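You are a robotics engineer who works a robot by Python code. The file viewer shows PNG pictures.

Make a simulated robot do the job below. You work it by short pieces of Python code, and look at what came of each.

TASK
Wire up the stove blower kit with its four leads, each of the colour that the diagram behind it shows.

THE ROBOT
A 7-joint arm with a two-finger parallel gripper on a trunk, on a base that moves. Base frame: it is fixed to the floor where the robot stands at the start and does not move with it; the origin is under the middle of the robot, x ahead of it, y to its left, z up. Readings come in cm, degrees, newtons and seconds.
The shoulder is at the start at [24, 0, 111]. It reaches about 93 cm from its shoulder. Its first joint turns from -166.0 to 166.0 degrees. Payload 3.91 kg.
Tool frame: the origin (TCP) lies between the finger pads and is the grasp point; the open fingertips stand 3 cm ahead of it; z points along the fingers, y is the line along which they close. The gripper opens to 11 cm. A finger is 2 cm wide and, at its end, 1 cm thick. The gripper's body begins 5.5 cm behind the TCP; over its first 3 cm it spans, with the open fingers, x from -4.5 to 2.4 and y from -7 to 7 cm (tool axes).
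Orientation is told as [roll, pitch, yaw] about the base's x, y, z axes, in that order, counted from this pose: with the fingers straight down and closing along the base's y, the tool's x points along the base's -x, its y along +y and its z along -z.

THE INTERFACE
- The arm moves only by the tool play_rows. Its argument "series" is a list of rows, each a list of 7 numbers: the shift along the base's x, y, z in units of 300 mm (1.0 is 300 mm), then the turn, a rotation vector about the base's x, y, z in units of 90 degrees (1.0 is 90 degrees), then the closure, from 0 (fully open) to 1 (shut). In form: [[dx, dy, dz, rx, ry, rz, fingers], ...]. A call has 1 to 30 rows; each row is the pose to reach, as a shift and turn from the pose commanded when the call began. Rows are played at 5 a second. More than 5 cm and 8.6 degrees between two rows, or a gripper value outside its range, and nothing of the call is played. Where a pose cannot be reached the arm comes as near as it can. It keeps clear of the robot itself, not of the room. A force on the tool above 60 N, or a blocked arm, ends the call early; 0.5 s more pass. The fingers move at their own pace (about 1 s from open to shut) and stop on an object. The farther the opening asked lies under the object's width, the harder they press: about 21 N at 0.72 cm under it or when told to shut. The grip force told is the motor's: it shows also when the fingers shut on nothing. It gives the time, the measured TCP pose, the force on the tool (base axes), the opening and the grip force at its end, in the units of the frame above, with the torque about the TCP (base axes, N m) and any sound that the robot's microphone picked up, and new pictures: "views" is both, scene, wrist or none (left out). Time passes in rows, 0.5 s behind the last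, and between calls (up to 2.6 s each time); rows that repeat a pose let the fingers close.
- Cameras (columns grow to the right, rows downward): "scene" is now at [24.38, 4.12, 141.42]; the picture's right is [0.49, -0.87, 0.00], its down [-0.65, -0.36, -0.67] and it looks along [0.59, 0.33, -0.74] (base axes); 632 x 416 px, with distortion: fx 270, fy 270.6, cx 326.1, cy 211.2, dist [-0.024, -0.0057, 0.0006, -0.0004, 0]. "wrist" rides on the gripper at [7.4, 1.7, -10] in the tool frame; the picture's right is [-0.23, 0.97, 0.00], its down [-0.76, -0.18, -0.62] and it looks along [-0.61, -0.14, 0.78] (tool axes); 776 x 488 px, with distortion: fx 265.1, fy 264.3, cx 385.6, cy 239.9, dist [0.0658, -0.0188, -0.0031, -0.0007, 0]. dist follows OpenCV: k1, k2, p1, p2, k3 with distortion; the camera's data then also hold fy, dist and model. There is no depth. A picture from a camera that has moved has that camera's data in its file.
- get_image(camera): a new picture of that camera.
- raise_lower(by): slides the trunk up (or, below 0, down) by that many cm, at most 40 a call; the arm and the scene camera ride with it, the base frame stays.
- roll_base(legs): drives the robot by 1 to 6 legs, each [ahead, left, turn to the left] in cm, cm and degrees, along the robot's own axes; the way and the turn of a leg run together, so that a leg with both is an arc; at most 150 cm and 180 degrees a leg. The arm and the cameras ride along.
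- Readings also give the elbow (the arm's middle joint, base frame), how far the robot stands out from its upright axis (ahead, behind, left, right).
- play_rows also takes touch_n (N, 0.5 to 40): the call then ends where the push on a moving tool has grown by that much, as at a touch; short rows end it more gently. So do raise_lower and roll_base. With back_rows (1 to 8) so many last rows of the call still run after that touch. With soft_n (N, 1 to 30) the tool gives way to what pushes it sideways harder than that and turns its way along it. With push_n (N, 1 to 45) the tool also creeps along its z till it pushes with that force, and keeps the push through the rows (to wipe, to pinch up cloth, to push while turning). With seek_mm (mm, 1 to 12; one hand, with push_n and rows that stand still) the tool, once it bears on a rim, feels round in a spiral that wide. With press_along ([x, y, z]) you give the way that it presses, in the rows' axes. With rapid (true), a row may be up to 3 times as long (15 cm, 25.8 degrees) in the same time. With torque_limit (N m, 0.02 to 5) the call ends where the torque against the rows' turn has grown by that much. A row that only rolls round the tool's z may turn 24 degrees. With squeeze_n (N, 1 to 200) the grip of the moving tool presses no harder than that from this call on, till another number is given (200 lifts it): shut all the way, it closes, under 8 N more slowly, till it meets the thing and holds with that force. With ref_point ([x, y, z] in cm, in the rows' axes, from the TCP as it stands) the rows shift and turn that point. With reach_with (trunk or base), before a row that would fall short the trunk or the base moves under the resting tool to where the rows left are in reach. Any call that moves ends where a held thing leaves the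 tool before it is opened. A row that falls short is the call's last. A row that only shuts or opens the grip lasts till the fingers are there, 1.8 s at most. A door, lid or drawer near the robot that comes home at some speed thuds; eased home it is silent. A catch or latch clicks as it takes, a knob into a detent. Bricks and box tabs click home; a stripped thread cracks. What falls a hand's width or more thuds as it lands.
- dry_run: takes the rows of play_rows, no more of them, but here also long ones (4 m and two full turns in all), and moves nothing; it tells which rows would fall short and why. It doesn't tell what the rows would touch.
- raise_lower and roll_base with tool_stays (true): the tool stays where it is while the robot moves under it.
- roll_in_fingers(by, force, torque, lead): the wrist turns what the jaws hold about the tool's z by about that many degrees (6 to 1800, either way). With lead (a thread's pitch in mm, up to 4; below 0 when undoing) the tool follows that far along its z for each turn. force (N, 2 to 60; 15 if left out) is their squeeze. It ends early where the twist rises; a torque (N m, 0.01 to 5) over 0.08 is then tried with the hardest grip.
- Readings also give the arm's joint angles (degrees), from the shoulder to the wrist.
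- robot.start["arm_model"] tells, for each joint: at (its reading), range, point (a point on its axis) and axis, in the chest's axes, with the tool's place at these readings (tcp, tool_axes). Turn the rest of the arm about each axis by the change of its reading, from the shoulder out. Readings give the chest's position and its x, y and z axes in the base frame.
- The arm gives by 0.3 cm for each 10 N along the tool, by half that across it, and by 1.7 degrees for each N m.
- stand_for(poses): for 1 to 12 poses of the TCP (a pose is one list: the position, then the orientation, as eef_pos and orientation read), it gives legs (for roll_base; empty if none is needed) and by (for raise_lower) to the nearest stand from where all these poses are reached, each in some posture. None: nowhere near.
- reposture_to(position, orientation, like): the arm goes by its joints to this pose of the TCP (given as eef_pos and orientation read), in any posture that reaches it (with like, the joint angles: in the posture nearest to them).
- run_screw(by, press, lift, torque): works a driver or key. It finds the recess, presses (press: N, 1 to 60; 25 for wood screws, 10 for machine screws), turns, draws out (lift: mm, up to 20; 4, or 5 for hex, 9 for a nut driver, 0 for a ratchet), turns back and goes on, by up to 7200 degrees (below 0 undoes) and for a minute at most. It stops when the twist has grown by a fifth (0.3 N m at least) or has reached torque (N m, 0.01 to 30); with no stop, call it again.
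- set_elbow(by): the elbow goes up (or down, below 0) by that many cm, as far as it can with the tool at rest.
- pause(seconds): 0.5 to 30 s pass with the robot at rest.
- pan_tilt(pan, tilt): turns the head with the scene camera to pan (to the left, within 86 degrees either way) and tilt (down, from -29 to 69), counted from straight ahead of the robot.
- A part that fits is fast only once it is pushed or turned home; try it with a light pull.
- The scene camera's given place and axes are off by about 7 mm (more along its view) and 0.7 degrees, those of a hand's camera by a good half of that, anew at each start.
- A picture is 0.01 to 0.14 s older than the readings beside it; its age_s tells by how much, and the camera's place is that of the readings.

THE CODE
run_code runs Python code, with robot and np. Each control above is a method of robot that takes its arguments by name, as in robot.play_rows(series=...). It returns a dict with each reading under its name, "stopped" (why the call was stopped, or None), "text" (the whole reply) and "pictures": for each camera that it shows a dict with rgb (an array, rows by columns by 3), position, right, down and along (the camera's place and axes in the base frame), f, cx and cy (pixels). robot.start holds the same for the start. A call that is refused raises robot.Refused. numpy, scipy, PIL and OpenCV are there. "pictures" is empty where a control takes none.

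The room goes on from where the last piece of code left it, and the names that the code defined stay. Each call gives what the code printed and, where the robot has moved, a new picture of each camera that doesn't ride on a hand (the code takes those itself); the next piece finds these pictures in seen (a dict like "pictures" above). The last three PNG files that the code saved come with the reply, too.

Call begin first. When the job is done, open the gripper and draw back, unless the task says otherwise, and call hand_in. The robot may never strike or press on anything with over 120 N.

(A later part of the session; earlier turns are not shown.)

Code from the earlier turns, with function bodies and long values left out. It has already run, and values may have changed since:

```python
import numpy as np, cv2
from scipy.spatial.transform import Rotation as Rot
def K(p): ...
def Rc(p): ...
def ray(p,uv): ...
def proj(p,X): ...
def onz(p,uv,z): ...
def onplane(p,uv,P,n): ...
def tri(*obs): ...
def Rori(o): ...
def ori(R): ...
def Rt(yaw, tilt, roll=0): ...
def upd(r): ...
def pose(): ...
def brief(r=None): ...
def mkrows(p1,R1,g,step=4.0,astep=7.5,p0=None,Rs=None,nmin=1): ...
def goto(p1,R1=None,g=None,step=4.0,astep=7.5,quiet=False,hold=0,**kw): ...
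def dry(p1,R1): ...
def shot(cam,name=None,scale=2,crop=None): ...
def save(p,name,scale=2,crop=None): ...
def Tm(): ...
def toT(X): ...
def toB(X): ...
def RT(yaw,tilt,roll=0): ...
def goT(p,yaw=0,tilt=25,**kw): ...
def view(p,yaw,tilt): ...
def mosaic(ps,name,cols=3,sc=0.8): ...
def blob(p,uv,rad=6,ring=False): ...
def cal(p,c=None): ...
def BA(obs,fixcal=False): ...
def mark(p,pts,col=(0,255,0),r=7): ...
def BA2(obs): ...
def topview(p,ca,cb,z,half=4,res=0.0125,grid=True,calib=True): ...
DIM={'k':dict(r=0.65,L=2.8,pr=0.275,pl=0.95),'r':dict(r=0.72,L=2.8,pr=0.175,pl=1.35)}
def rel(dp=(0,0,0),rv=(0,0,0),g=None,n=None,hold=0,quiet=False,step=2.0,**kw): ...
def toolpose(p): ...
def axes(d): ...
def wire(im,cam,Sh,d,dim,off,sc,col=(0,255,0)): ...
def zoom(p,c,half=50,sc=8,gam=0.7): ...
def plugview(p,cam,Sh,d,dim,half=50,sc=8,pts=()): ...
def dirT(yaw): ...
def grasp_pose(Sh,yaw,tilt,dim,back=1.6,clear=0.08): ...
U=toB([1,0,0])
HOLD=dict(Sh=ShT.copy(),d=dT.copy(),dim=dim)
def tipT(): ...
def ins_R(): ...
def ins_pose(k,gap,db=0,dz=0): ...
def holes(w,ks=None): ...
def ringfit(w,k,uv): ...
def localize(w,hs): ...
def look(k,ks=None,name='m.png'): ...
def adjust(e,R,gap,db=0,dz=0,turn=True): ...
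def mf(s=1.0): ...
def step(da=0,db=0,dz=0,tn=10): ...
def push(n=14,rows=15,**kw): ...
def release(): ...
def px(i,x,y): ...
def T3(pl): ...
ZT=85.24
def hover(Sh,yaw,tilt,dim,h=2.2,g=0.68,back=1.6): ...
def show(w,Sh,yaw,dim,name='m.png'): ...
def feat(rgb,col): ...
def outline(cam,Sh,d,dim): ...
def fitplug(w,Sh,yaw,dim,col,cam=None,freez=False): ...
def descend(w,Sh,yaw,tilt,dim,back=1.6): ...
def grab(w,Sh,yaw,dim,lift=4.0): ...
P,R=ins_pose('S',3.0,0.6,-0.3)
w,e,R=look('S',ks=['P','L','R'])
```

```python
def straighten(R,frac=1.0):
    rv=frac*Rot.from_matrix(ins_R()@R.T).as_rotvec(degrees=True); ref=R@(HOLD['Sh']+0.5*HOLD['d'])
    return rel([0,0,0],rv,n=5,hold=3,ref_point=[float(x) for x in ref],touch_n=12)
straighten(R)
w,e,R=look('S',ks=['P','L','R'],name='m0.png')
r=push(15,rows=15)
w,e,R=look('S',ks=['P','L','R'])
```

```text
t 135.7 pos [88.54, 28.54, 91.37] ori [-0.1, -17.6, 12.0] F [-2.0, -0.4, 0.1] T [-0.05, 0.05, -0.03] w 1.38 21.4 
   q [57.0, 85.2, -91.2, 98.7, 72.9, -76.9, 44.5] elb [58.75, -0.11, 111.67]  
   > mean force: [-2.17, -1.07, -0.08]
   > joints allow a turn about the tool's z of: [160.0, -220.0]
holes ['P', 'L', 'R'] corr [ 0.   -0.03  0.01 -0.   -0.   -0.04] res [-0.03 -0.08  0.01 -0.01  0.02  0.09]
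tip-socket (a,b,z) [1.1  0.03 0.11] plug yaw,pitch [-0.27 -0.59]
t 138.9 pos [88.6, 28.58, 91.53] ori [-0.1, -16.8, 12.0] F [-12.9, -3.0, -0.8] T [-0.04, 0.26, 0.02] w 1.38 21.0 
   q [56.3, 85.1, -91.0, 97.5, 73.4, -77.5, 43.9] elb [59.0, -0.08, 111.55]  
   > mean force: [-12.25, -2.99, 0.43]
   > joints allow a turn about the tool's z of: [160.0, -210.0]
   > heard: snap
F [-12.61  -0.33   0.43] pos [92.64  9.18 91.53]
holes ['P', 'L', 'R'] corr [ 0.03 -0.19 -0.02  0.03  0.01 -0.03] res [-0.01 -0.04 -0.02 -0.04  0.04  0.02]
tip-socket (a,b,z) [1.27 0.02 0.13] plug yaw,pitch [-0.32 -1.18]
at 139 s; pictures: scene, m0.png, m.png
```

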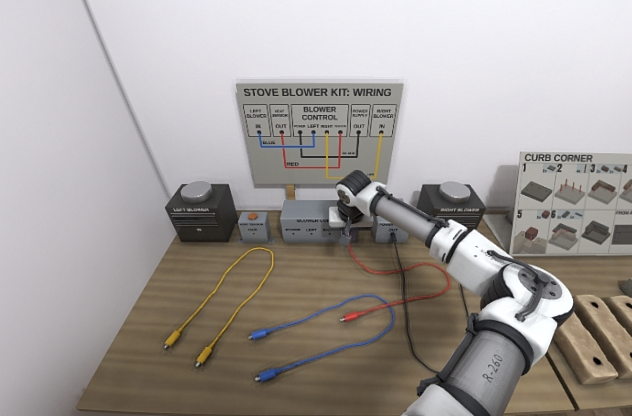

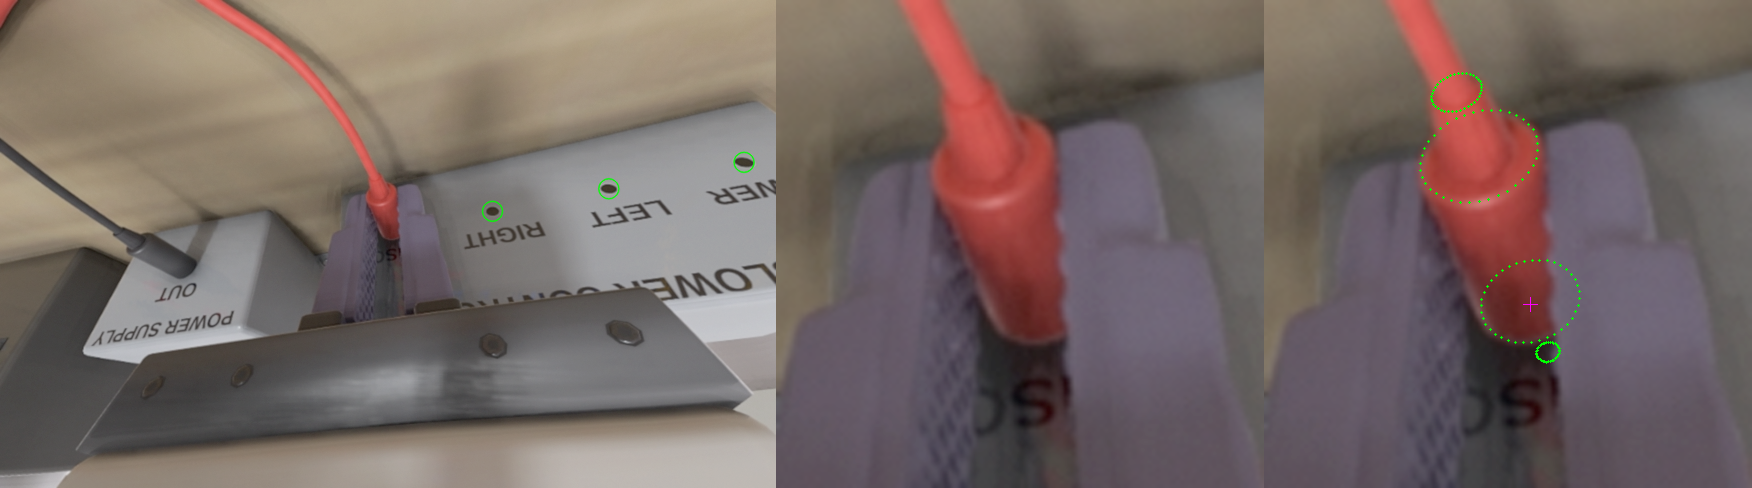

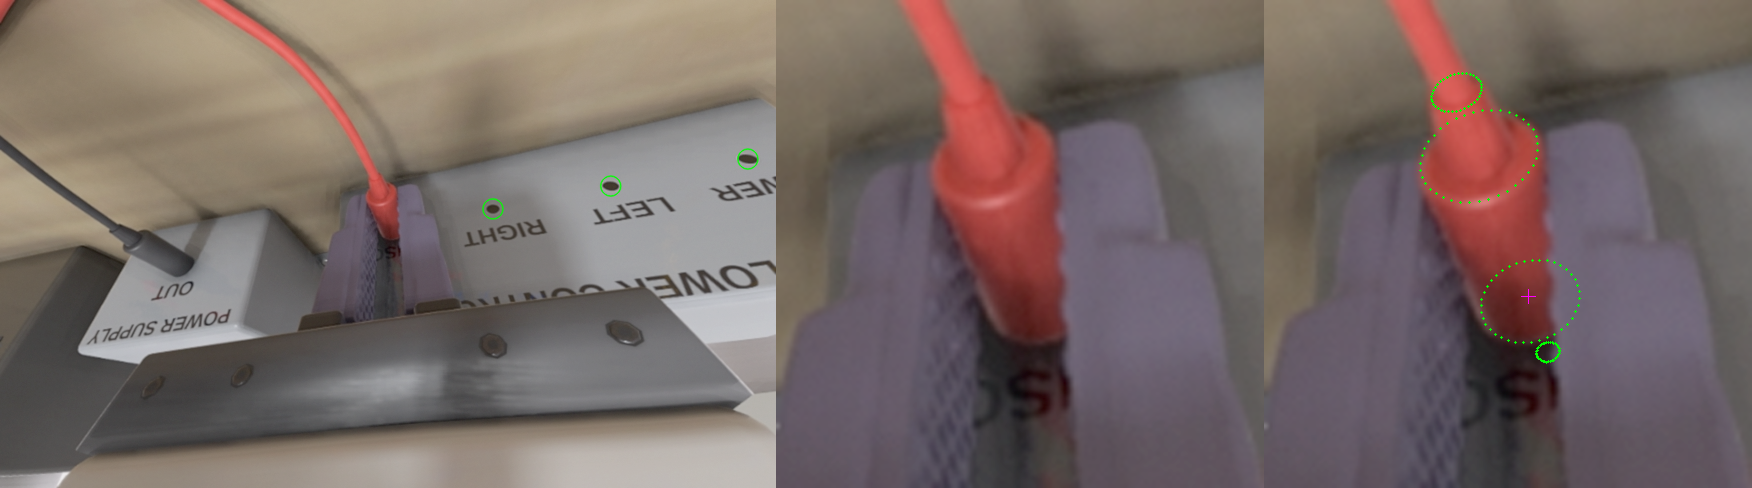

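```python
release()
goT([84,9,98],10,15,quiet=True,hold=1)
sc=shot('scene')
Sh=toB([69.9,11.6,ZT+.7]); yaw=109; dim=DIM['r']; tilt=18
goT([76,9,99],60,15,quiet=True)
w=hover(Sh,yaw,tilt,dim)
Sh,yaw=fitplug(w,Sh,yaw,dim,'r'); Sh=Sh+0.1*dirT(yaw); show(w,Sh,yaw,dim); save(w,'w.png',1.5)
```

```text
F before [-13.8    0.01   0.35]
step -0.3450073116242063 0 0 pos [92.62  9.18 91.5 ] F [-5.72 -0.34  1.65] T [-0.04  0.04 -0.04] []
step -0.1430223451431312 0 0 pos [92.62  9.18 91.5 ] F [-2.95 -0.44  0.5 ] T [0.02 0.07 0.  ] []
t 145.9 pos [87.52, 28.28, 95.38] ori [0.0, -18.0, 12.0] F [0.0, 0.5, 0.3] T [0.02, 0.0, -0.01] w 3.06 0.0 
   q [58.2, 87.2, -87.3, 101.2, 75.1, -80.4, 44.9] elb [58.49, -0.88, 112.94]  
   > joints allow a turn about the tool's z of: [150.0, -210.0]
t 153.8 pos [67.41, 24.48, 90.17] ori [-0.1, -18.2, 121.0] F [-0.1, -1.1, -0.2] T [0.04, 0.0, -0.02] w 3.55 0.0 
   q [79.7, 77.1, -90.4, 122.9, 95.3, -88.9, -64.4] elb [47.93, -8.64, 105.93]  
   > mean force: [0.19, 0.39, -0.45]
   > joints allow a turn about the tool's z of: [240.0, -100.0]
fit [69.65 11.03 85.94] yaw 108.9 rms 0.4 bias -0.31
at 154 s; pictures: scene, m.png, w.png
```

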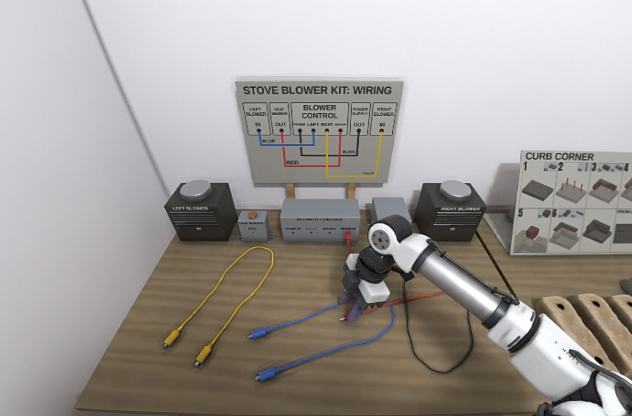

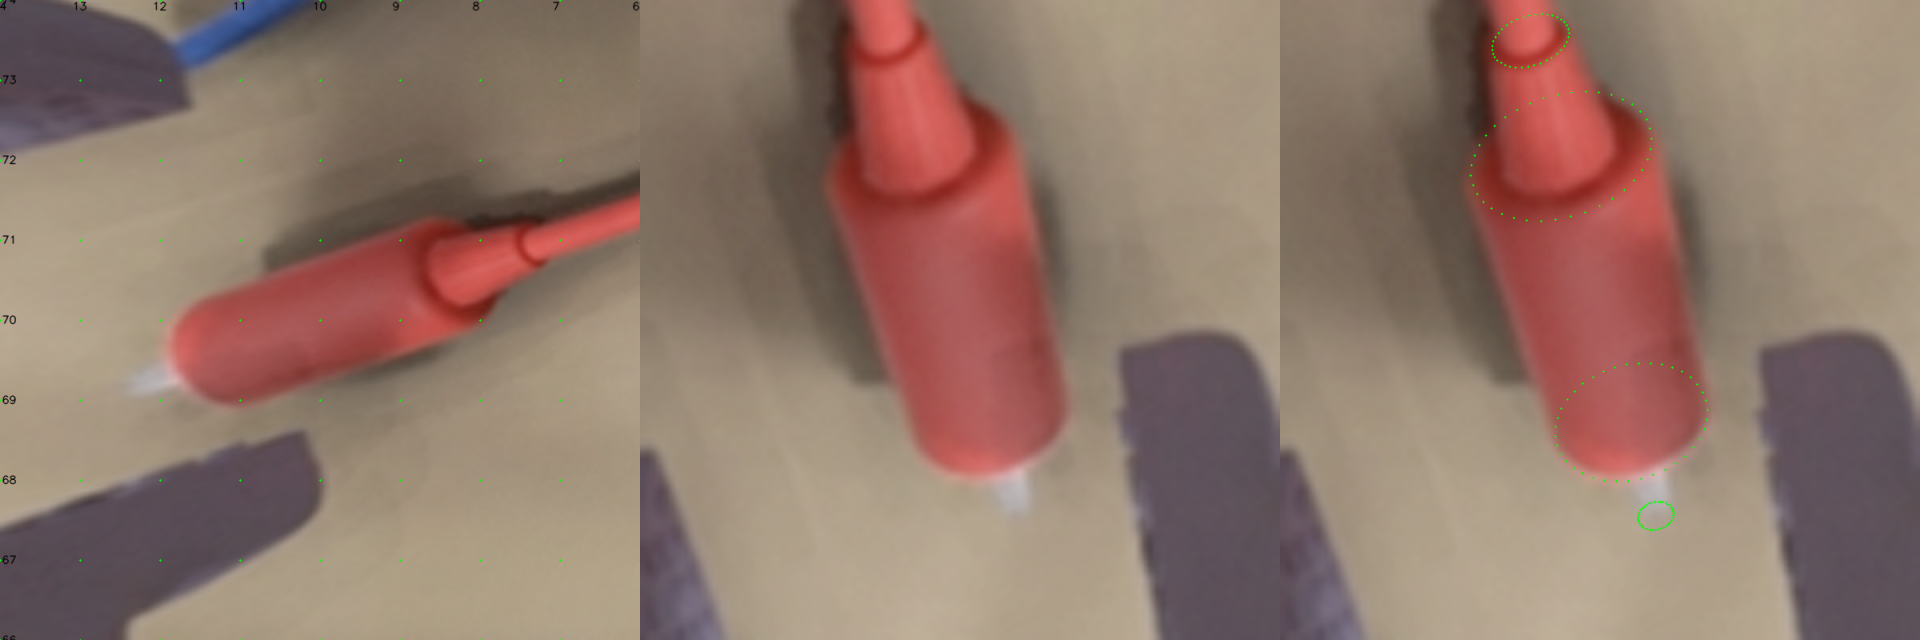

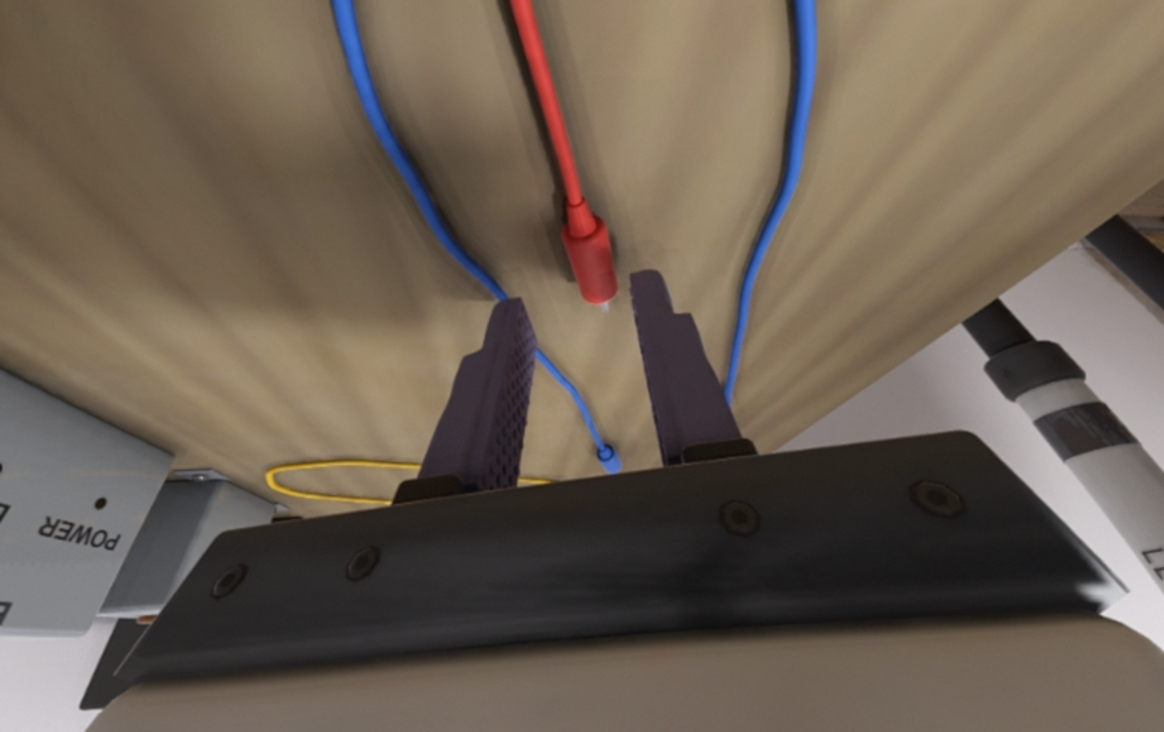

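```python
w=descend(w,Sh,yaw,tilt,dim)
Sh,yaw=fitplug(w,Sh,yaw,dim,'r'); Sh=Sh+0.08*dirT(yaw); show(w,Sh,yaw,dim,'m0.png')
p,Rw=toolpose(w); t_=Rw.T@(Sh-p); print(t_)
if abs(t_[1]-0.31)<0.5 and p[2]<88.35: wg,wl=grab(w,Sh,yaw,dim)
```

```text
shift [-0.35 -0.68 -1.48] turn [-0.17 -0.14  0.03]
t 157.7 pos [67.05, 23.78, 88.1] ori [0.2, -17.7, 121.1] F [-0.3, 0.5, -0.3] T [0.03, -0.01, 0.01] w 3.55 0.1 
   q [81.2, 75.7, -93.0, 123.1, 92.6, -88.1, -65.6] elb [46.66, -8.9, 105.2] STOP: stopped in row 10: the force on the tool changed by as much as was asked; the commanded pose now lies on the row's line, as far along as the tool got
   > joints allow a turn about the tool's z of: [240.0, -100.0]
   > stopped in row 10: the force on the tool changed by as much as was asked; the commanded pose now lies on the row's line, as far along as the tool got
tool [70.61  9.3  88.23] reading [70.56  9.05 88.1 ] wanted [70.6   9.23 88.13]
fit [69.63 11.18 85.94] yaw 109.5 rms 0.38 bias -0.11
[-1.37  0.31  2.84]
in tool [-1.37  0.31  2.84] [-0.95  0.01  0.3 ]
t 160.7 pos [67.05, 23.78, 88.1] ori [0.3, -17.7, 121.1] F [-0.4, -0.7, -0.5] T [0.0, -0.01, -0.02] w 1.38 21.2 
   q [81.2, 75.8, -93.0, 123.1, 92.6, -88.2, -65.6] elb [46.62, -9.15, 105.17]  
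   > mean force: [-0.01, -0.08, -0.04]
   > joints allow a turn about the tool's z of: [240.0, -100.0]
t 162.2 pos [66.98, 23.79, 92.2] ori [0.2, -17.7, 121.1] F [0.9, -0.3, -0.4] T [-0.03, -0.01, 0.02] w 1.38 20.9 
   q [80.4, 77.9, -87.7, 123.9, 97.2, -91.0, -63.9] elb [47.32, -9.03, 107.07]  
   > mean force: [-0.15, -0.03, 0.15]
   > joints allow a turn about the tool's z of: [240.0, -100.0]
at 162 s; pictures: scene, m0.png, m.png
```

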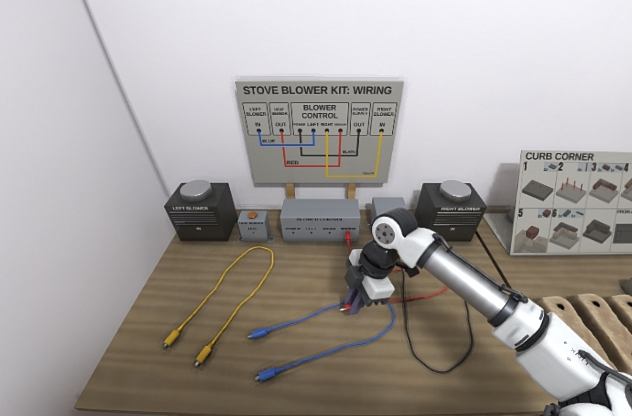

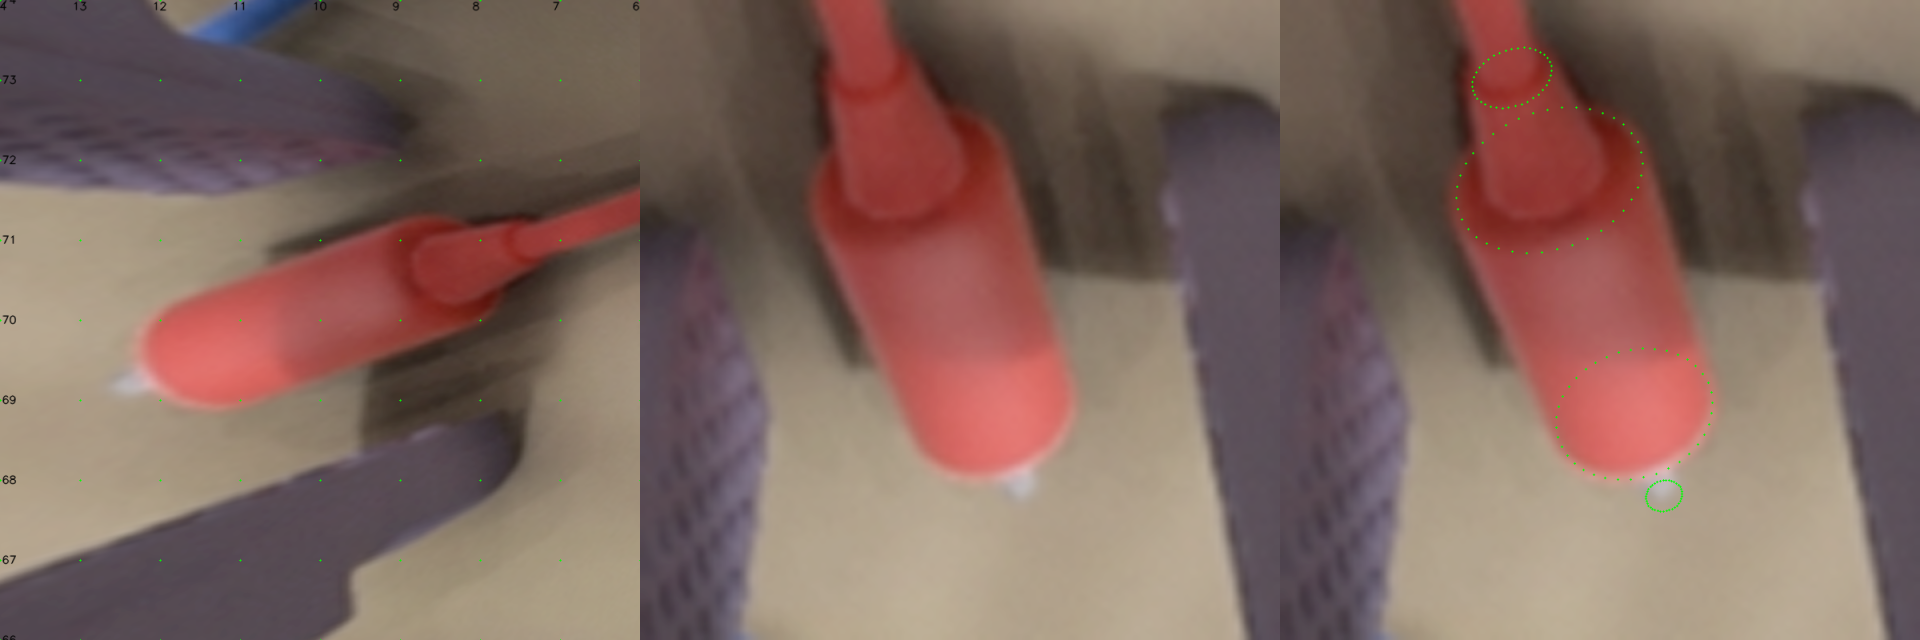

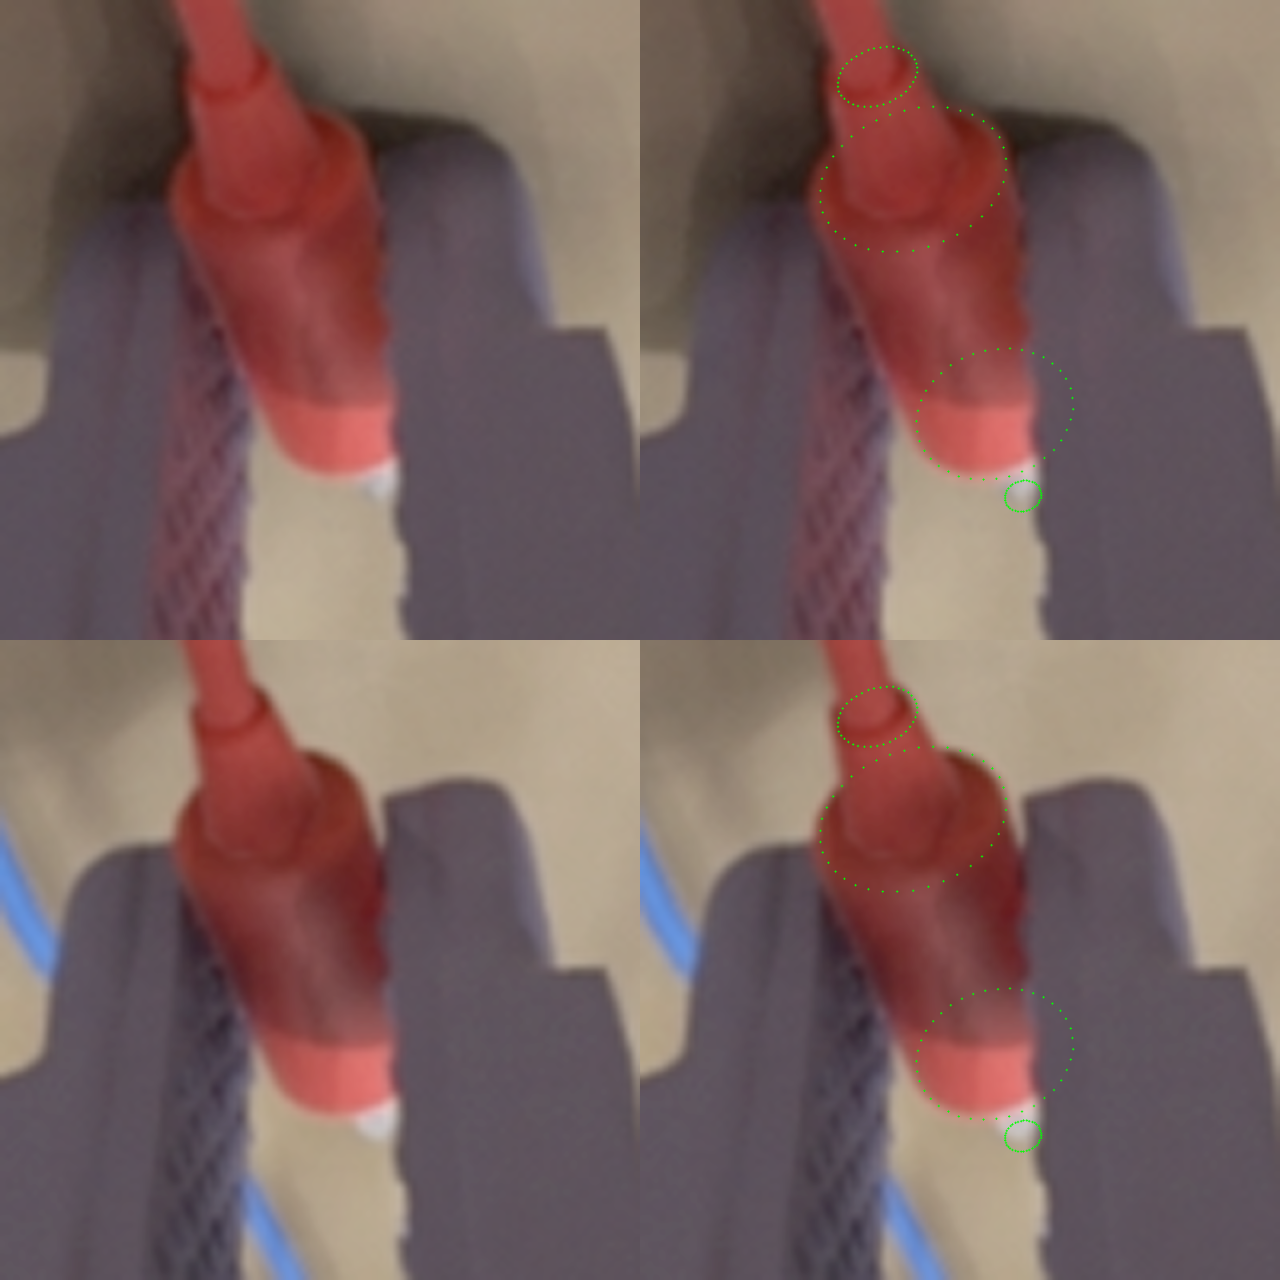

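```python
def carry(pts,tilt,tn=5):
    for p,yw in pts:
        r=goT(p,yw,tilt,step=1.5,astep=5,quiet=True,touch_n=tn)
        if r['stopped']: return False
    return True
ok=carry([([71,22,93],95),([76,33,93],45),([84,37.5,92.5],0)],18)
if ok:
    P,R=ins_pose('HS',3.0,0.7,-0.3)
    goto(P,R,step=1.0,astep=4,hold=3,touch_n=5)
    w,e,R=look('HS',ks=['HS','P','L','R','LB'],name='m0.png')
    adjust(e,R,1.2,0.55,-0.2)
    w,e,R=look('HS',ks=['HS','P','L','R','LB'])
```

```text
t 179.8 pos [78.31, 55.61, 91.13] ori [0.4, -17.9, 11.7] F [-1.2, -0.6, -0.8] T [-0.01, 0.03, 0.01] w 1.38 20.5 
   q [24.2, 79.1, -85.5, 97.6, 62.7, -90.3, 72.9] elb [66.08, 18.7, 107.57]  
   > mean force: [0.06, -0.15, -0.27]
   > joints allow a turn about the tool's z of: [120.0, -250.0]
holes ['P', 'LB'] corr [-0.    0.08 -0.02 -0.02 -0.   -0.01] res [-0.    0.03  0.    0.01]
tip-socket (a,b,z) [-3.12  0.7  -0.22] plug yaw,pitch [-0.34  0.24]
holes ['P', 'L', 'LB'] corr [-0.07  0.01  0.01 -0.01 -0.02 -0.01] res [-0.02 -0.    0.01  0.02 -0.01 -0.01]
tip-socket (a,b,z) [-1.22  0.51 -0.12] plug yaw,pitch [0.18 0.29]
at 181 s; pictures: scene, m0.png, m.png
```

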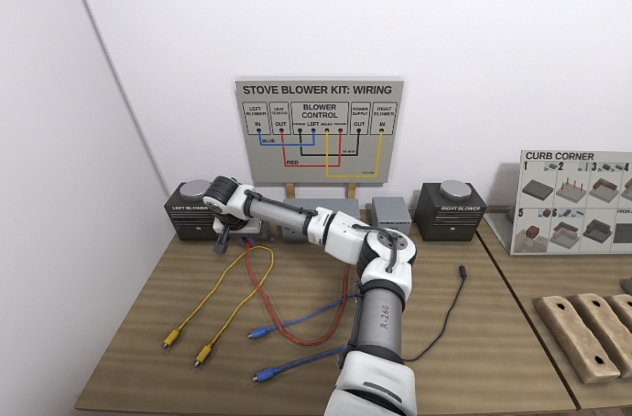

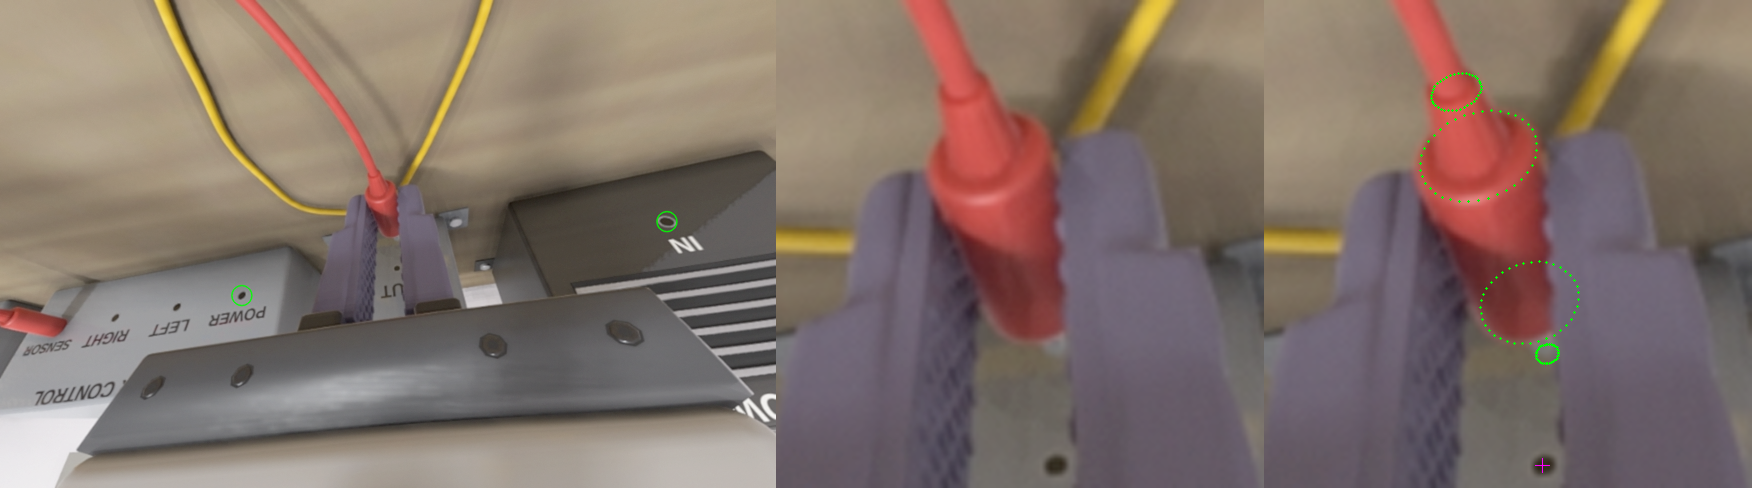

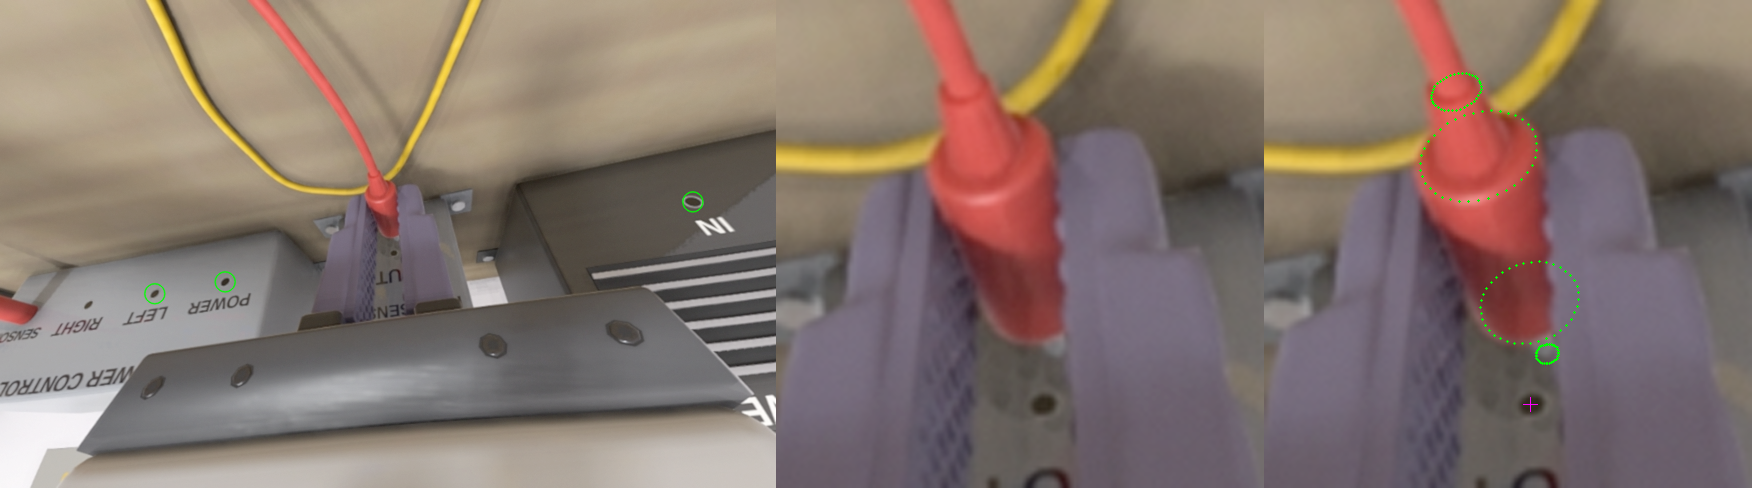

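```python
def enter(k,ks,e,R,dz=0.1,db=0.0,tn=6):
    adjust(e,R,0.5,db,dz)
    w,e,R=look(k,ks=ks,name='m0.png')
    if np.hypot(e[1]-db,e[2]-dz)>0.1:
        adjust(e,R,0.3,db,dz,turn=False); w,e,R=look(k,ks=ks,name='m0.png')
    r=rel(U*(HOLD['dim']['pl']+0.5),n=16,touch_n=tn)
    print(mf(0.6))
    return look(k,ks=ks)
ks=['P','L','R','LB']
w,e,R=enter('HS',ks,e,R,dz=0.1)
```

```text
holes ['P', 'L', 'R', 'LB'] corr [-0.03 -0.21  0.02  0.05  0.03  0.03] res [-0.04 -0.07 -0.09  0.04  0.1  -0.06  0.01 -0.01]
tip-socket (a,b,z) [-0.51  0.05  0.06] plug yaw,pitch [ 0.18 -0.26]
t 186.0 pos [82.24, 55.94, 91.41] ori [0.0, -17.6, 12.5] F [-0.2, 2.4, -0.3] T [0.05, -0.01, 0.07] w 1.38 21.4 
   q [22.2, 80.0, -84.5, 89.0, 63.9, -88.2, 66.1] elb [66.24, 19.72, 108.25] STOP: stopped in row 16: the force on the tool changed by as much as was asked; the commanded pose now lies on the row's line, as far along as the tool got
   > joints allow a turn about the tool's z of: [140.0, -240.0]
   > stopped in row 16: the force on the tool changed by as much as was asked; the commanded pose now lies on the row's line, as far along as the tool got
[0.81 2.16 0.19]
holes ['P', 'L', 'R', 'LB'] corr [-0.07  0.03 -0.01  0.    0.04 -0.01] res [-0.13  0.03 -0.01  0.04  0.1  -0.04  0.01 -0.01]
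tip-socket (a,b,z) [0.88 0.05 0.04] plug yaw,pitch [ 0.35 -0.2 ]
at 187 s; pictures: scene, m0.png, m.png
```

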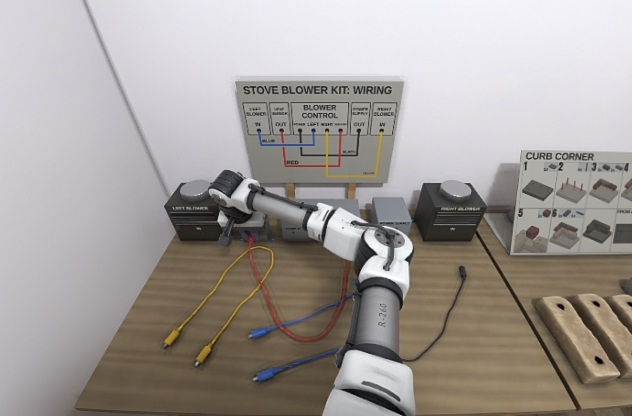

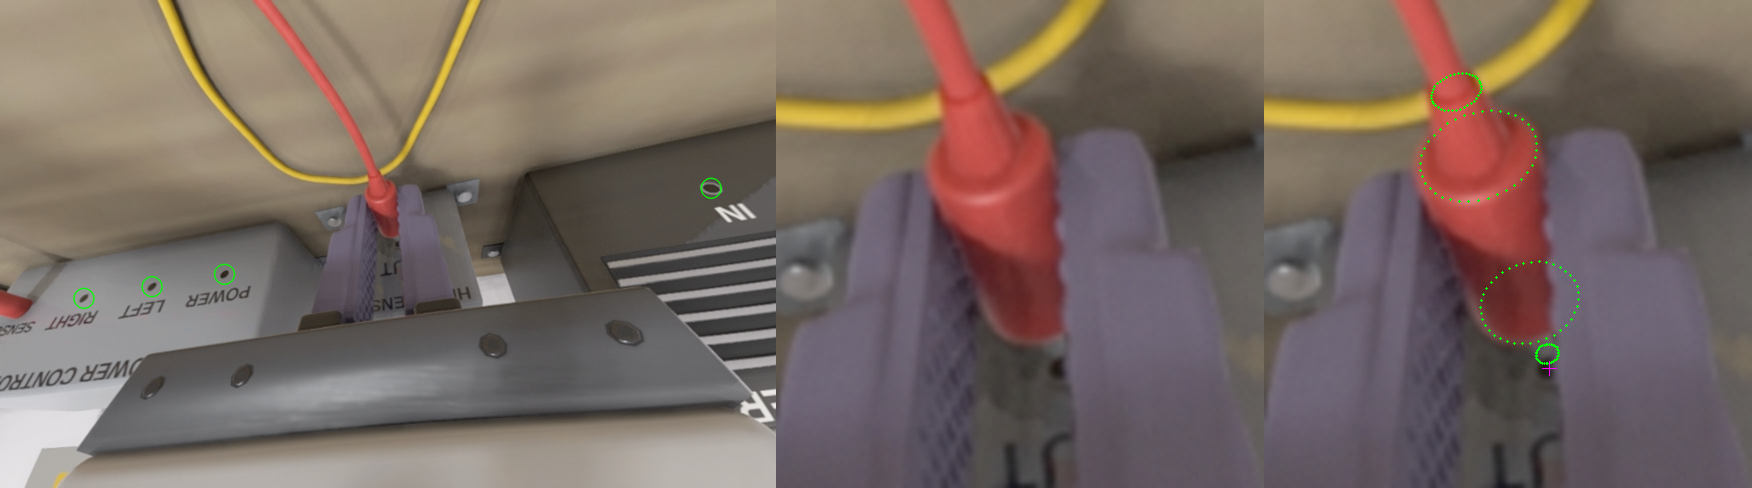

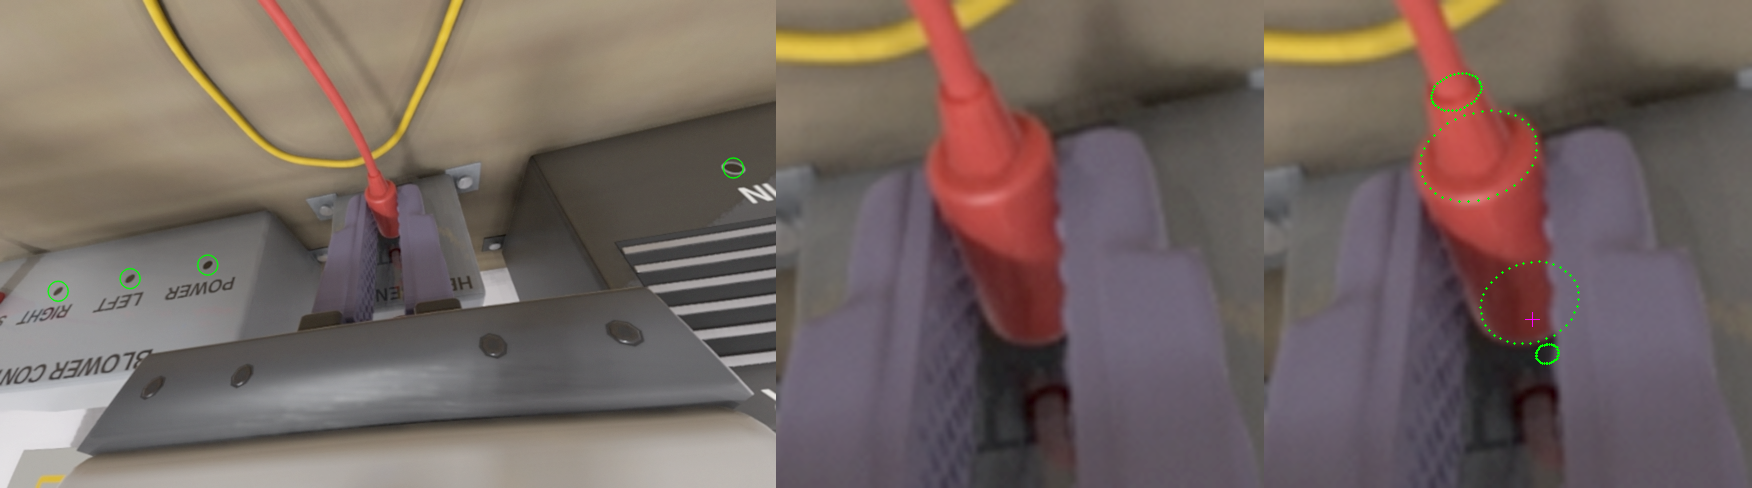

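```python
r=push(15,rows=20)
w,e,R=look('HS',ks=ks)
if 'snap' in r['text']:
    release()
    goT([82,33,99],0,15,quiet=True)
    goT([72,-22,104],0,10,hold=1)
    sc=shot('scene','s.png',3)
```

```text
t 190.8 pos [82.9, 56.17, 91.54] ori [-0.3, -16.7, 12.6] F [-15.0, -4.0, 0.4] T [-0.06, 0.31, -0.04] w 1.38 21.3 
   q [21.3, 80.0, -84.0, 86.7, 64.5, -88.4, 64.6] elb [66.47, 20.75, 108.32]  
   > mean force: [-12.47, -2.06, 0.54]
   > joints allow a turn about the tool's z of: [180.0, -240.0]
   > heard: snap
F [-12.62   0.63   0.54] pos [92.91 37.35 91.54]
holes ['P', 'L', 'R', 'LB'] corr [ 0.   -0.14 -0.15  0.03  0.04 -0.02] res [-0.04  0.1  -0.03 -0.01  0.05 -0.07  0.02 -0.05]
tip-socket (a,b,z) [1.41 0.05 0.02] plug yaw,pitch [ 0.33 -1.04]
F before [-15.57  -0.36   0.36]
step -0.3892384923211599 0 0 pos [92.88 37.34 91.5 ] F [-2.67  2.45  1.86] T [ 0.05 -0.02  0.05] []
t 196.3 pos [82.05, 55.65, 95.4] ori [0.1, -17.4, 12.0] F [-0.4, -0.2, 0.5] T [0.03, 0.04, 0.02] w 3.07 0.1 
   q [22.1, 82.0, -80.8, 90.1, 65.8, -92.2, 66.3] elb [66.44, 20.0, 109.72]  
   > joints allow a turn about the tool's z of: [120.0, -240.0]
t 201.0 pos [74.84, -6.26, 103.85] ori [0.1, -9.8, 12.0] F [-0.7, 0.2, -0.3] T [0.03, 0.03, 0.0] w 3.07 0.0 
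   q [96.4, 83.1, -70.5, 101.4, 86.1, -100.6, 4.1] elb [38.22, -13.03, 111.76]  
   > joints allow a turn about the tool's z of: [170.0, -170.0]
   T: [ 71.82 -21.96 103.85]
at 201 s; pictures: scene, m.png, s.png
```

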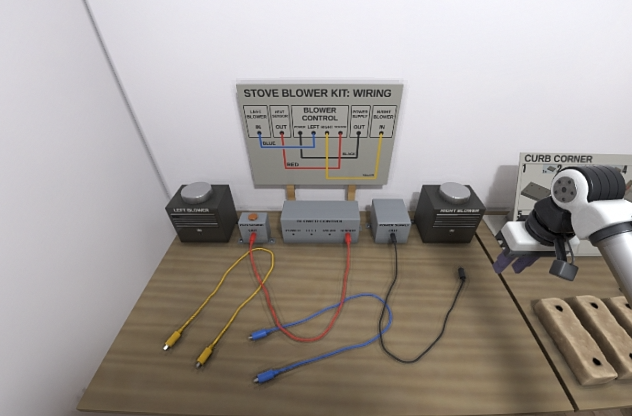

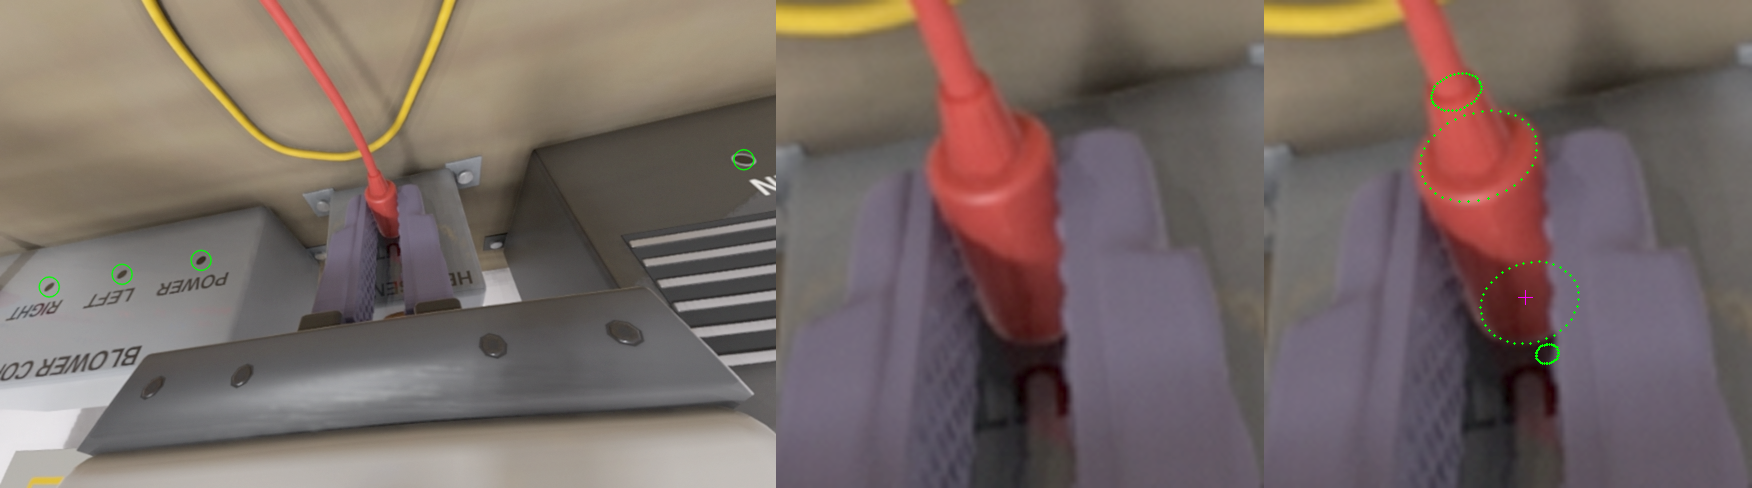

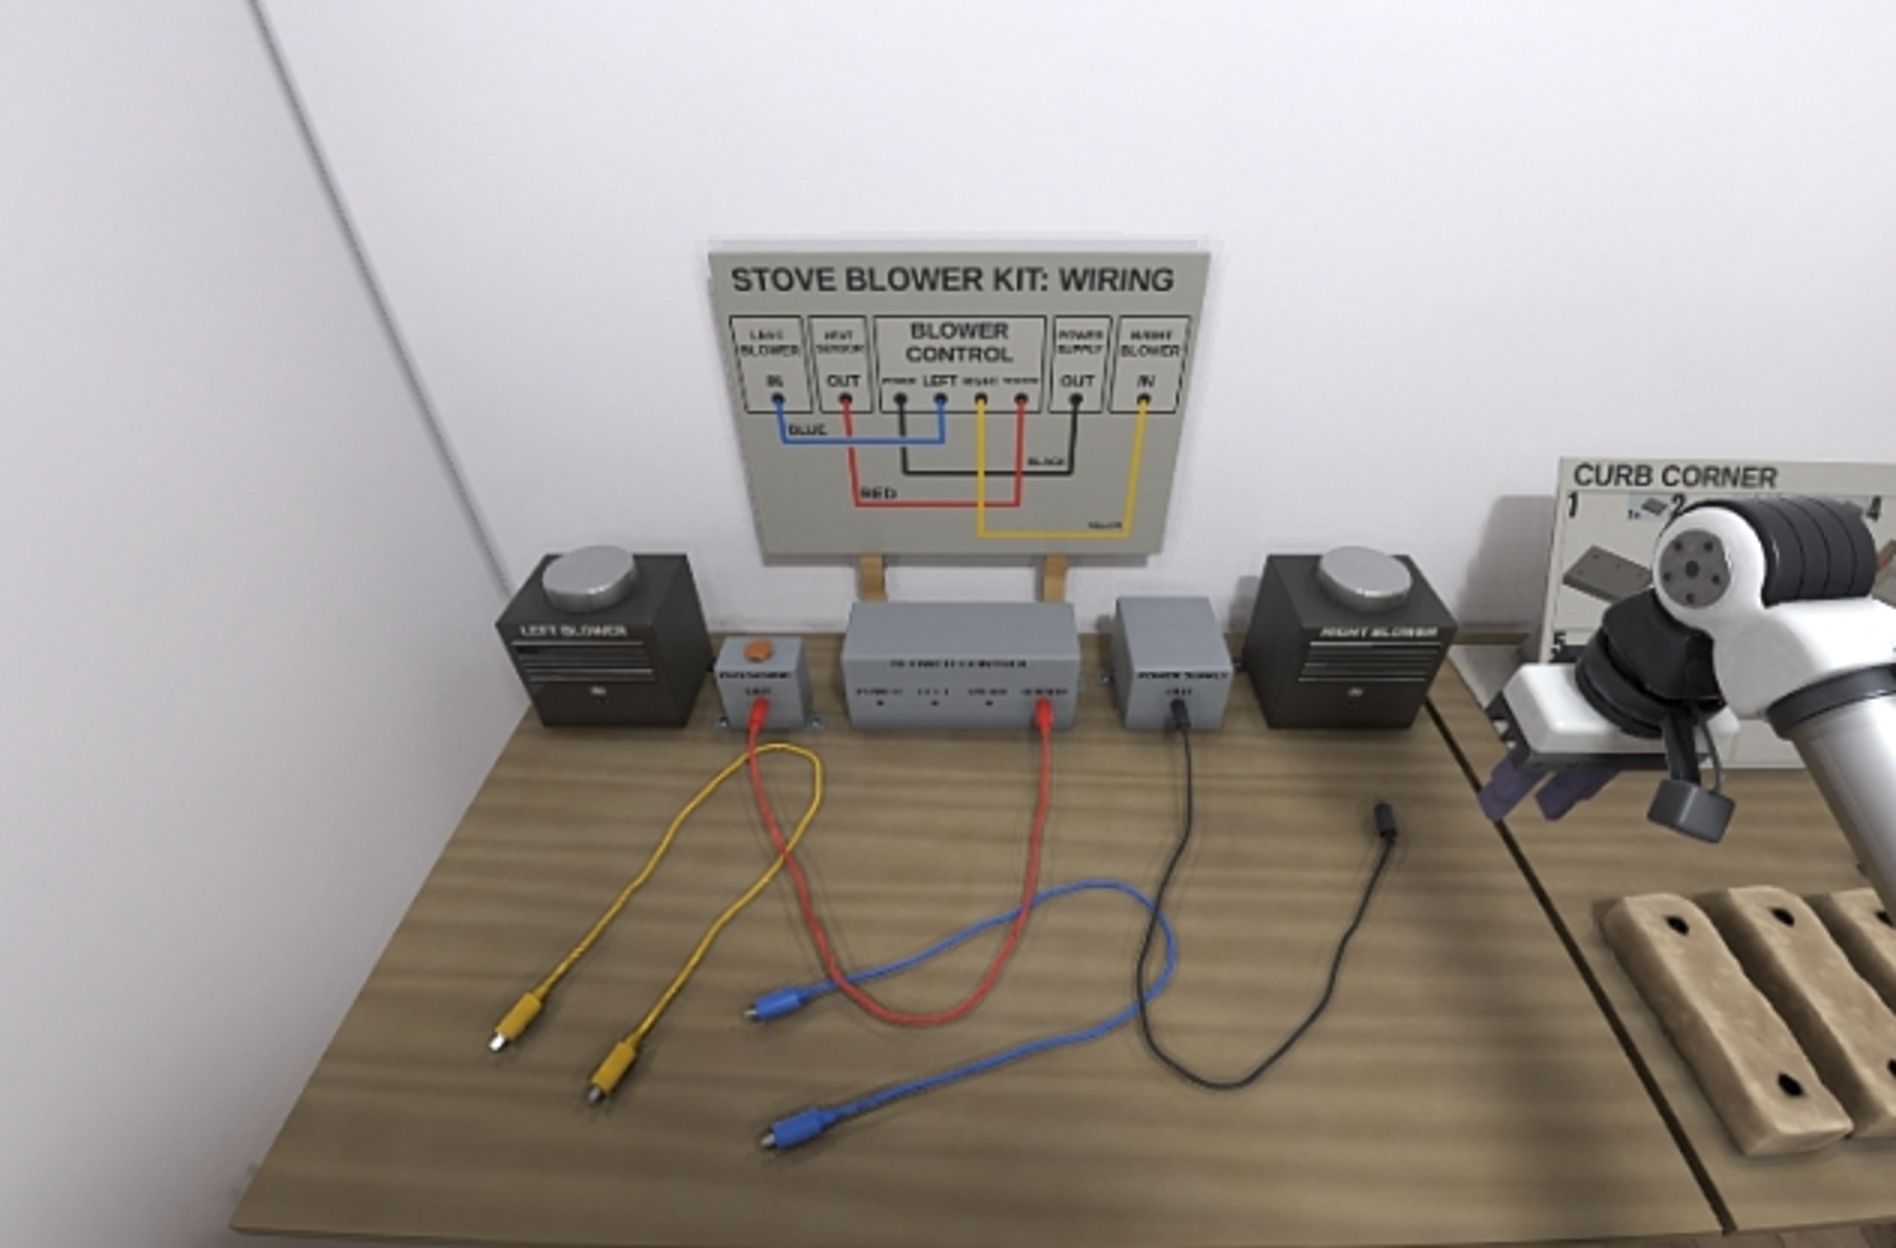

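```python
print(toT(onz(sc,(1385/3,820/3),85.9)))
dim=DIM['k']; tilt=18; Sh=toB([84.3,-20.6,ZT+.7]); yaw=-5
w=hover(Sh,yaw,tilt,dim,h=3.0); save(w,'w.png',1.5)
```

```text
[ 83.01 -21.59  85.9 ]
t 204.9 pos [84.83, -2.71, 91.21] ori [-0.2, -18.3, 7.7] F [-0.3, 0.5, 0.8] T [0.0, 0.0, -0.03] w 3.58 0.0 
   q [87.2, 73.3, -79.4, 93.6, 70.7, -83.1, 8.7] elb [43.47, -10.29, 104.48]  
   > mean force: [0.01, -0.02, -0.2]
   > joints allow a turn about the tool's z of: [190.0, -180.0]
at 205 s; pictures: scene, m.png, w.png
```

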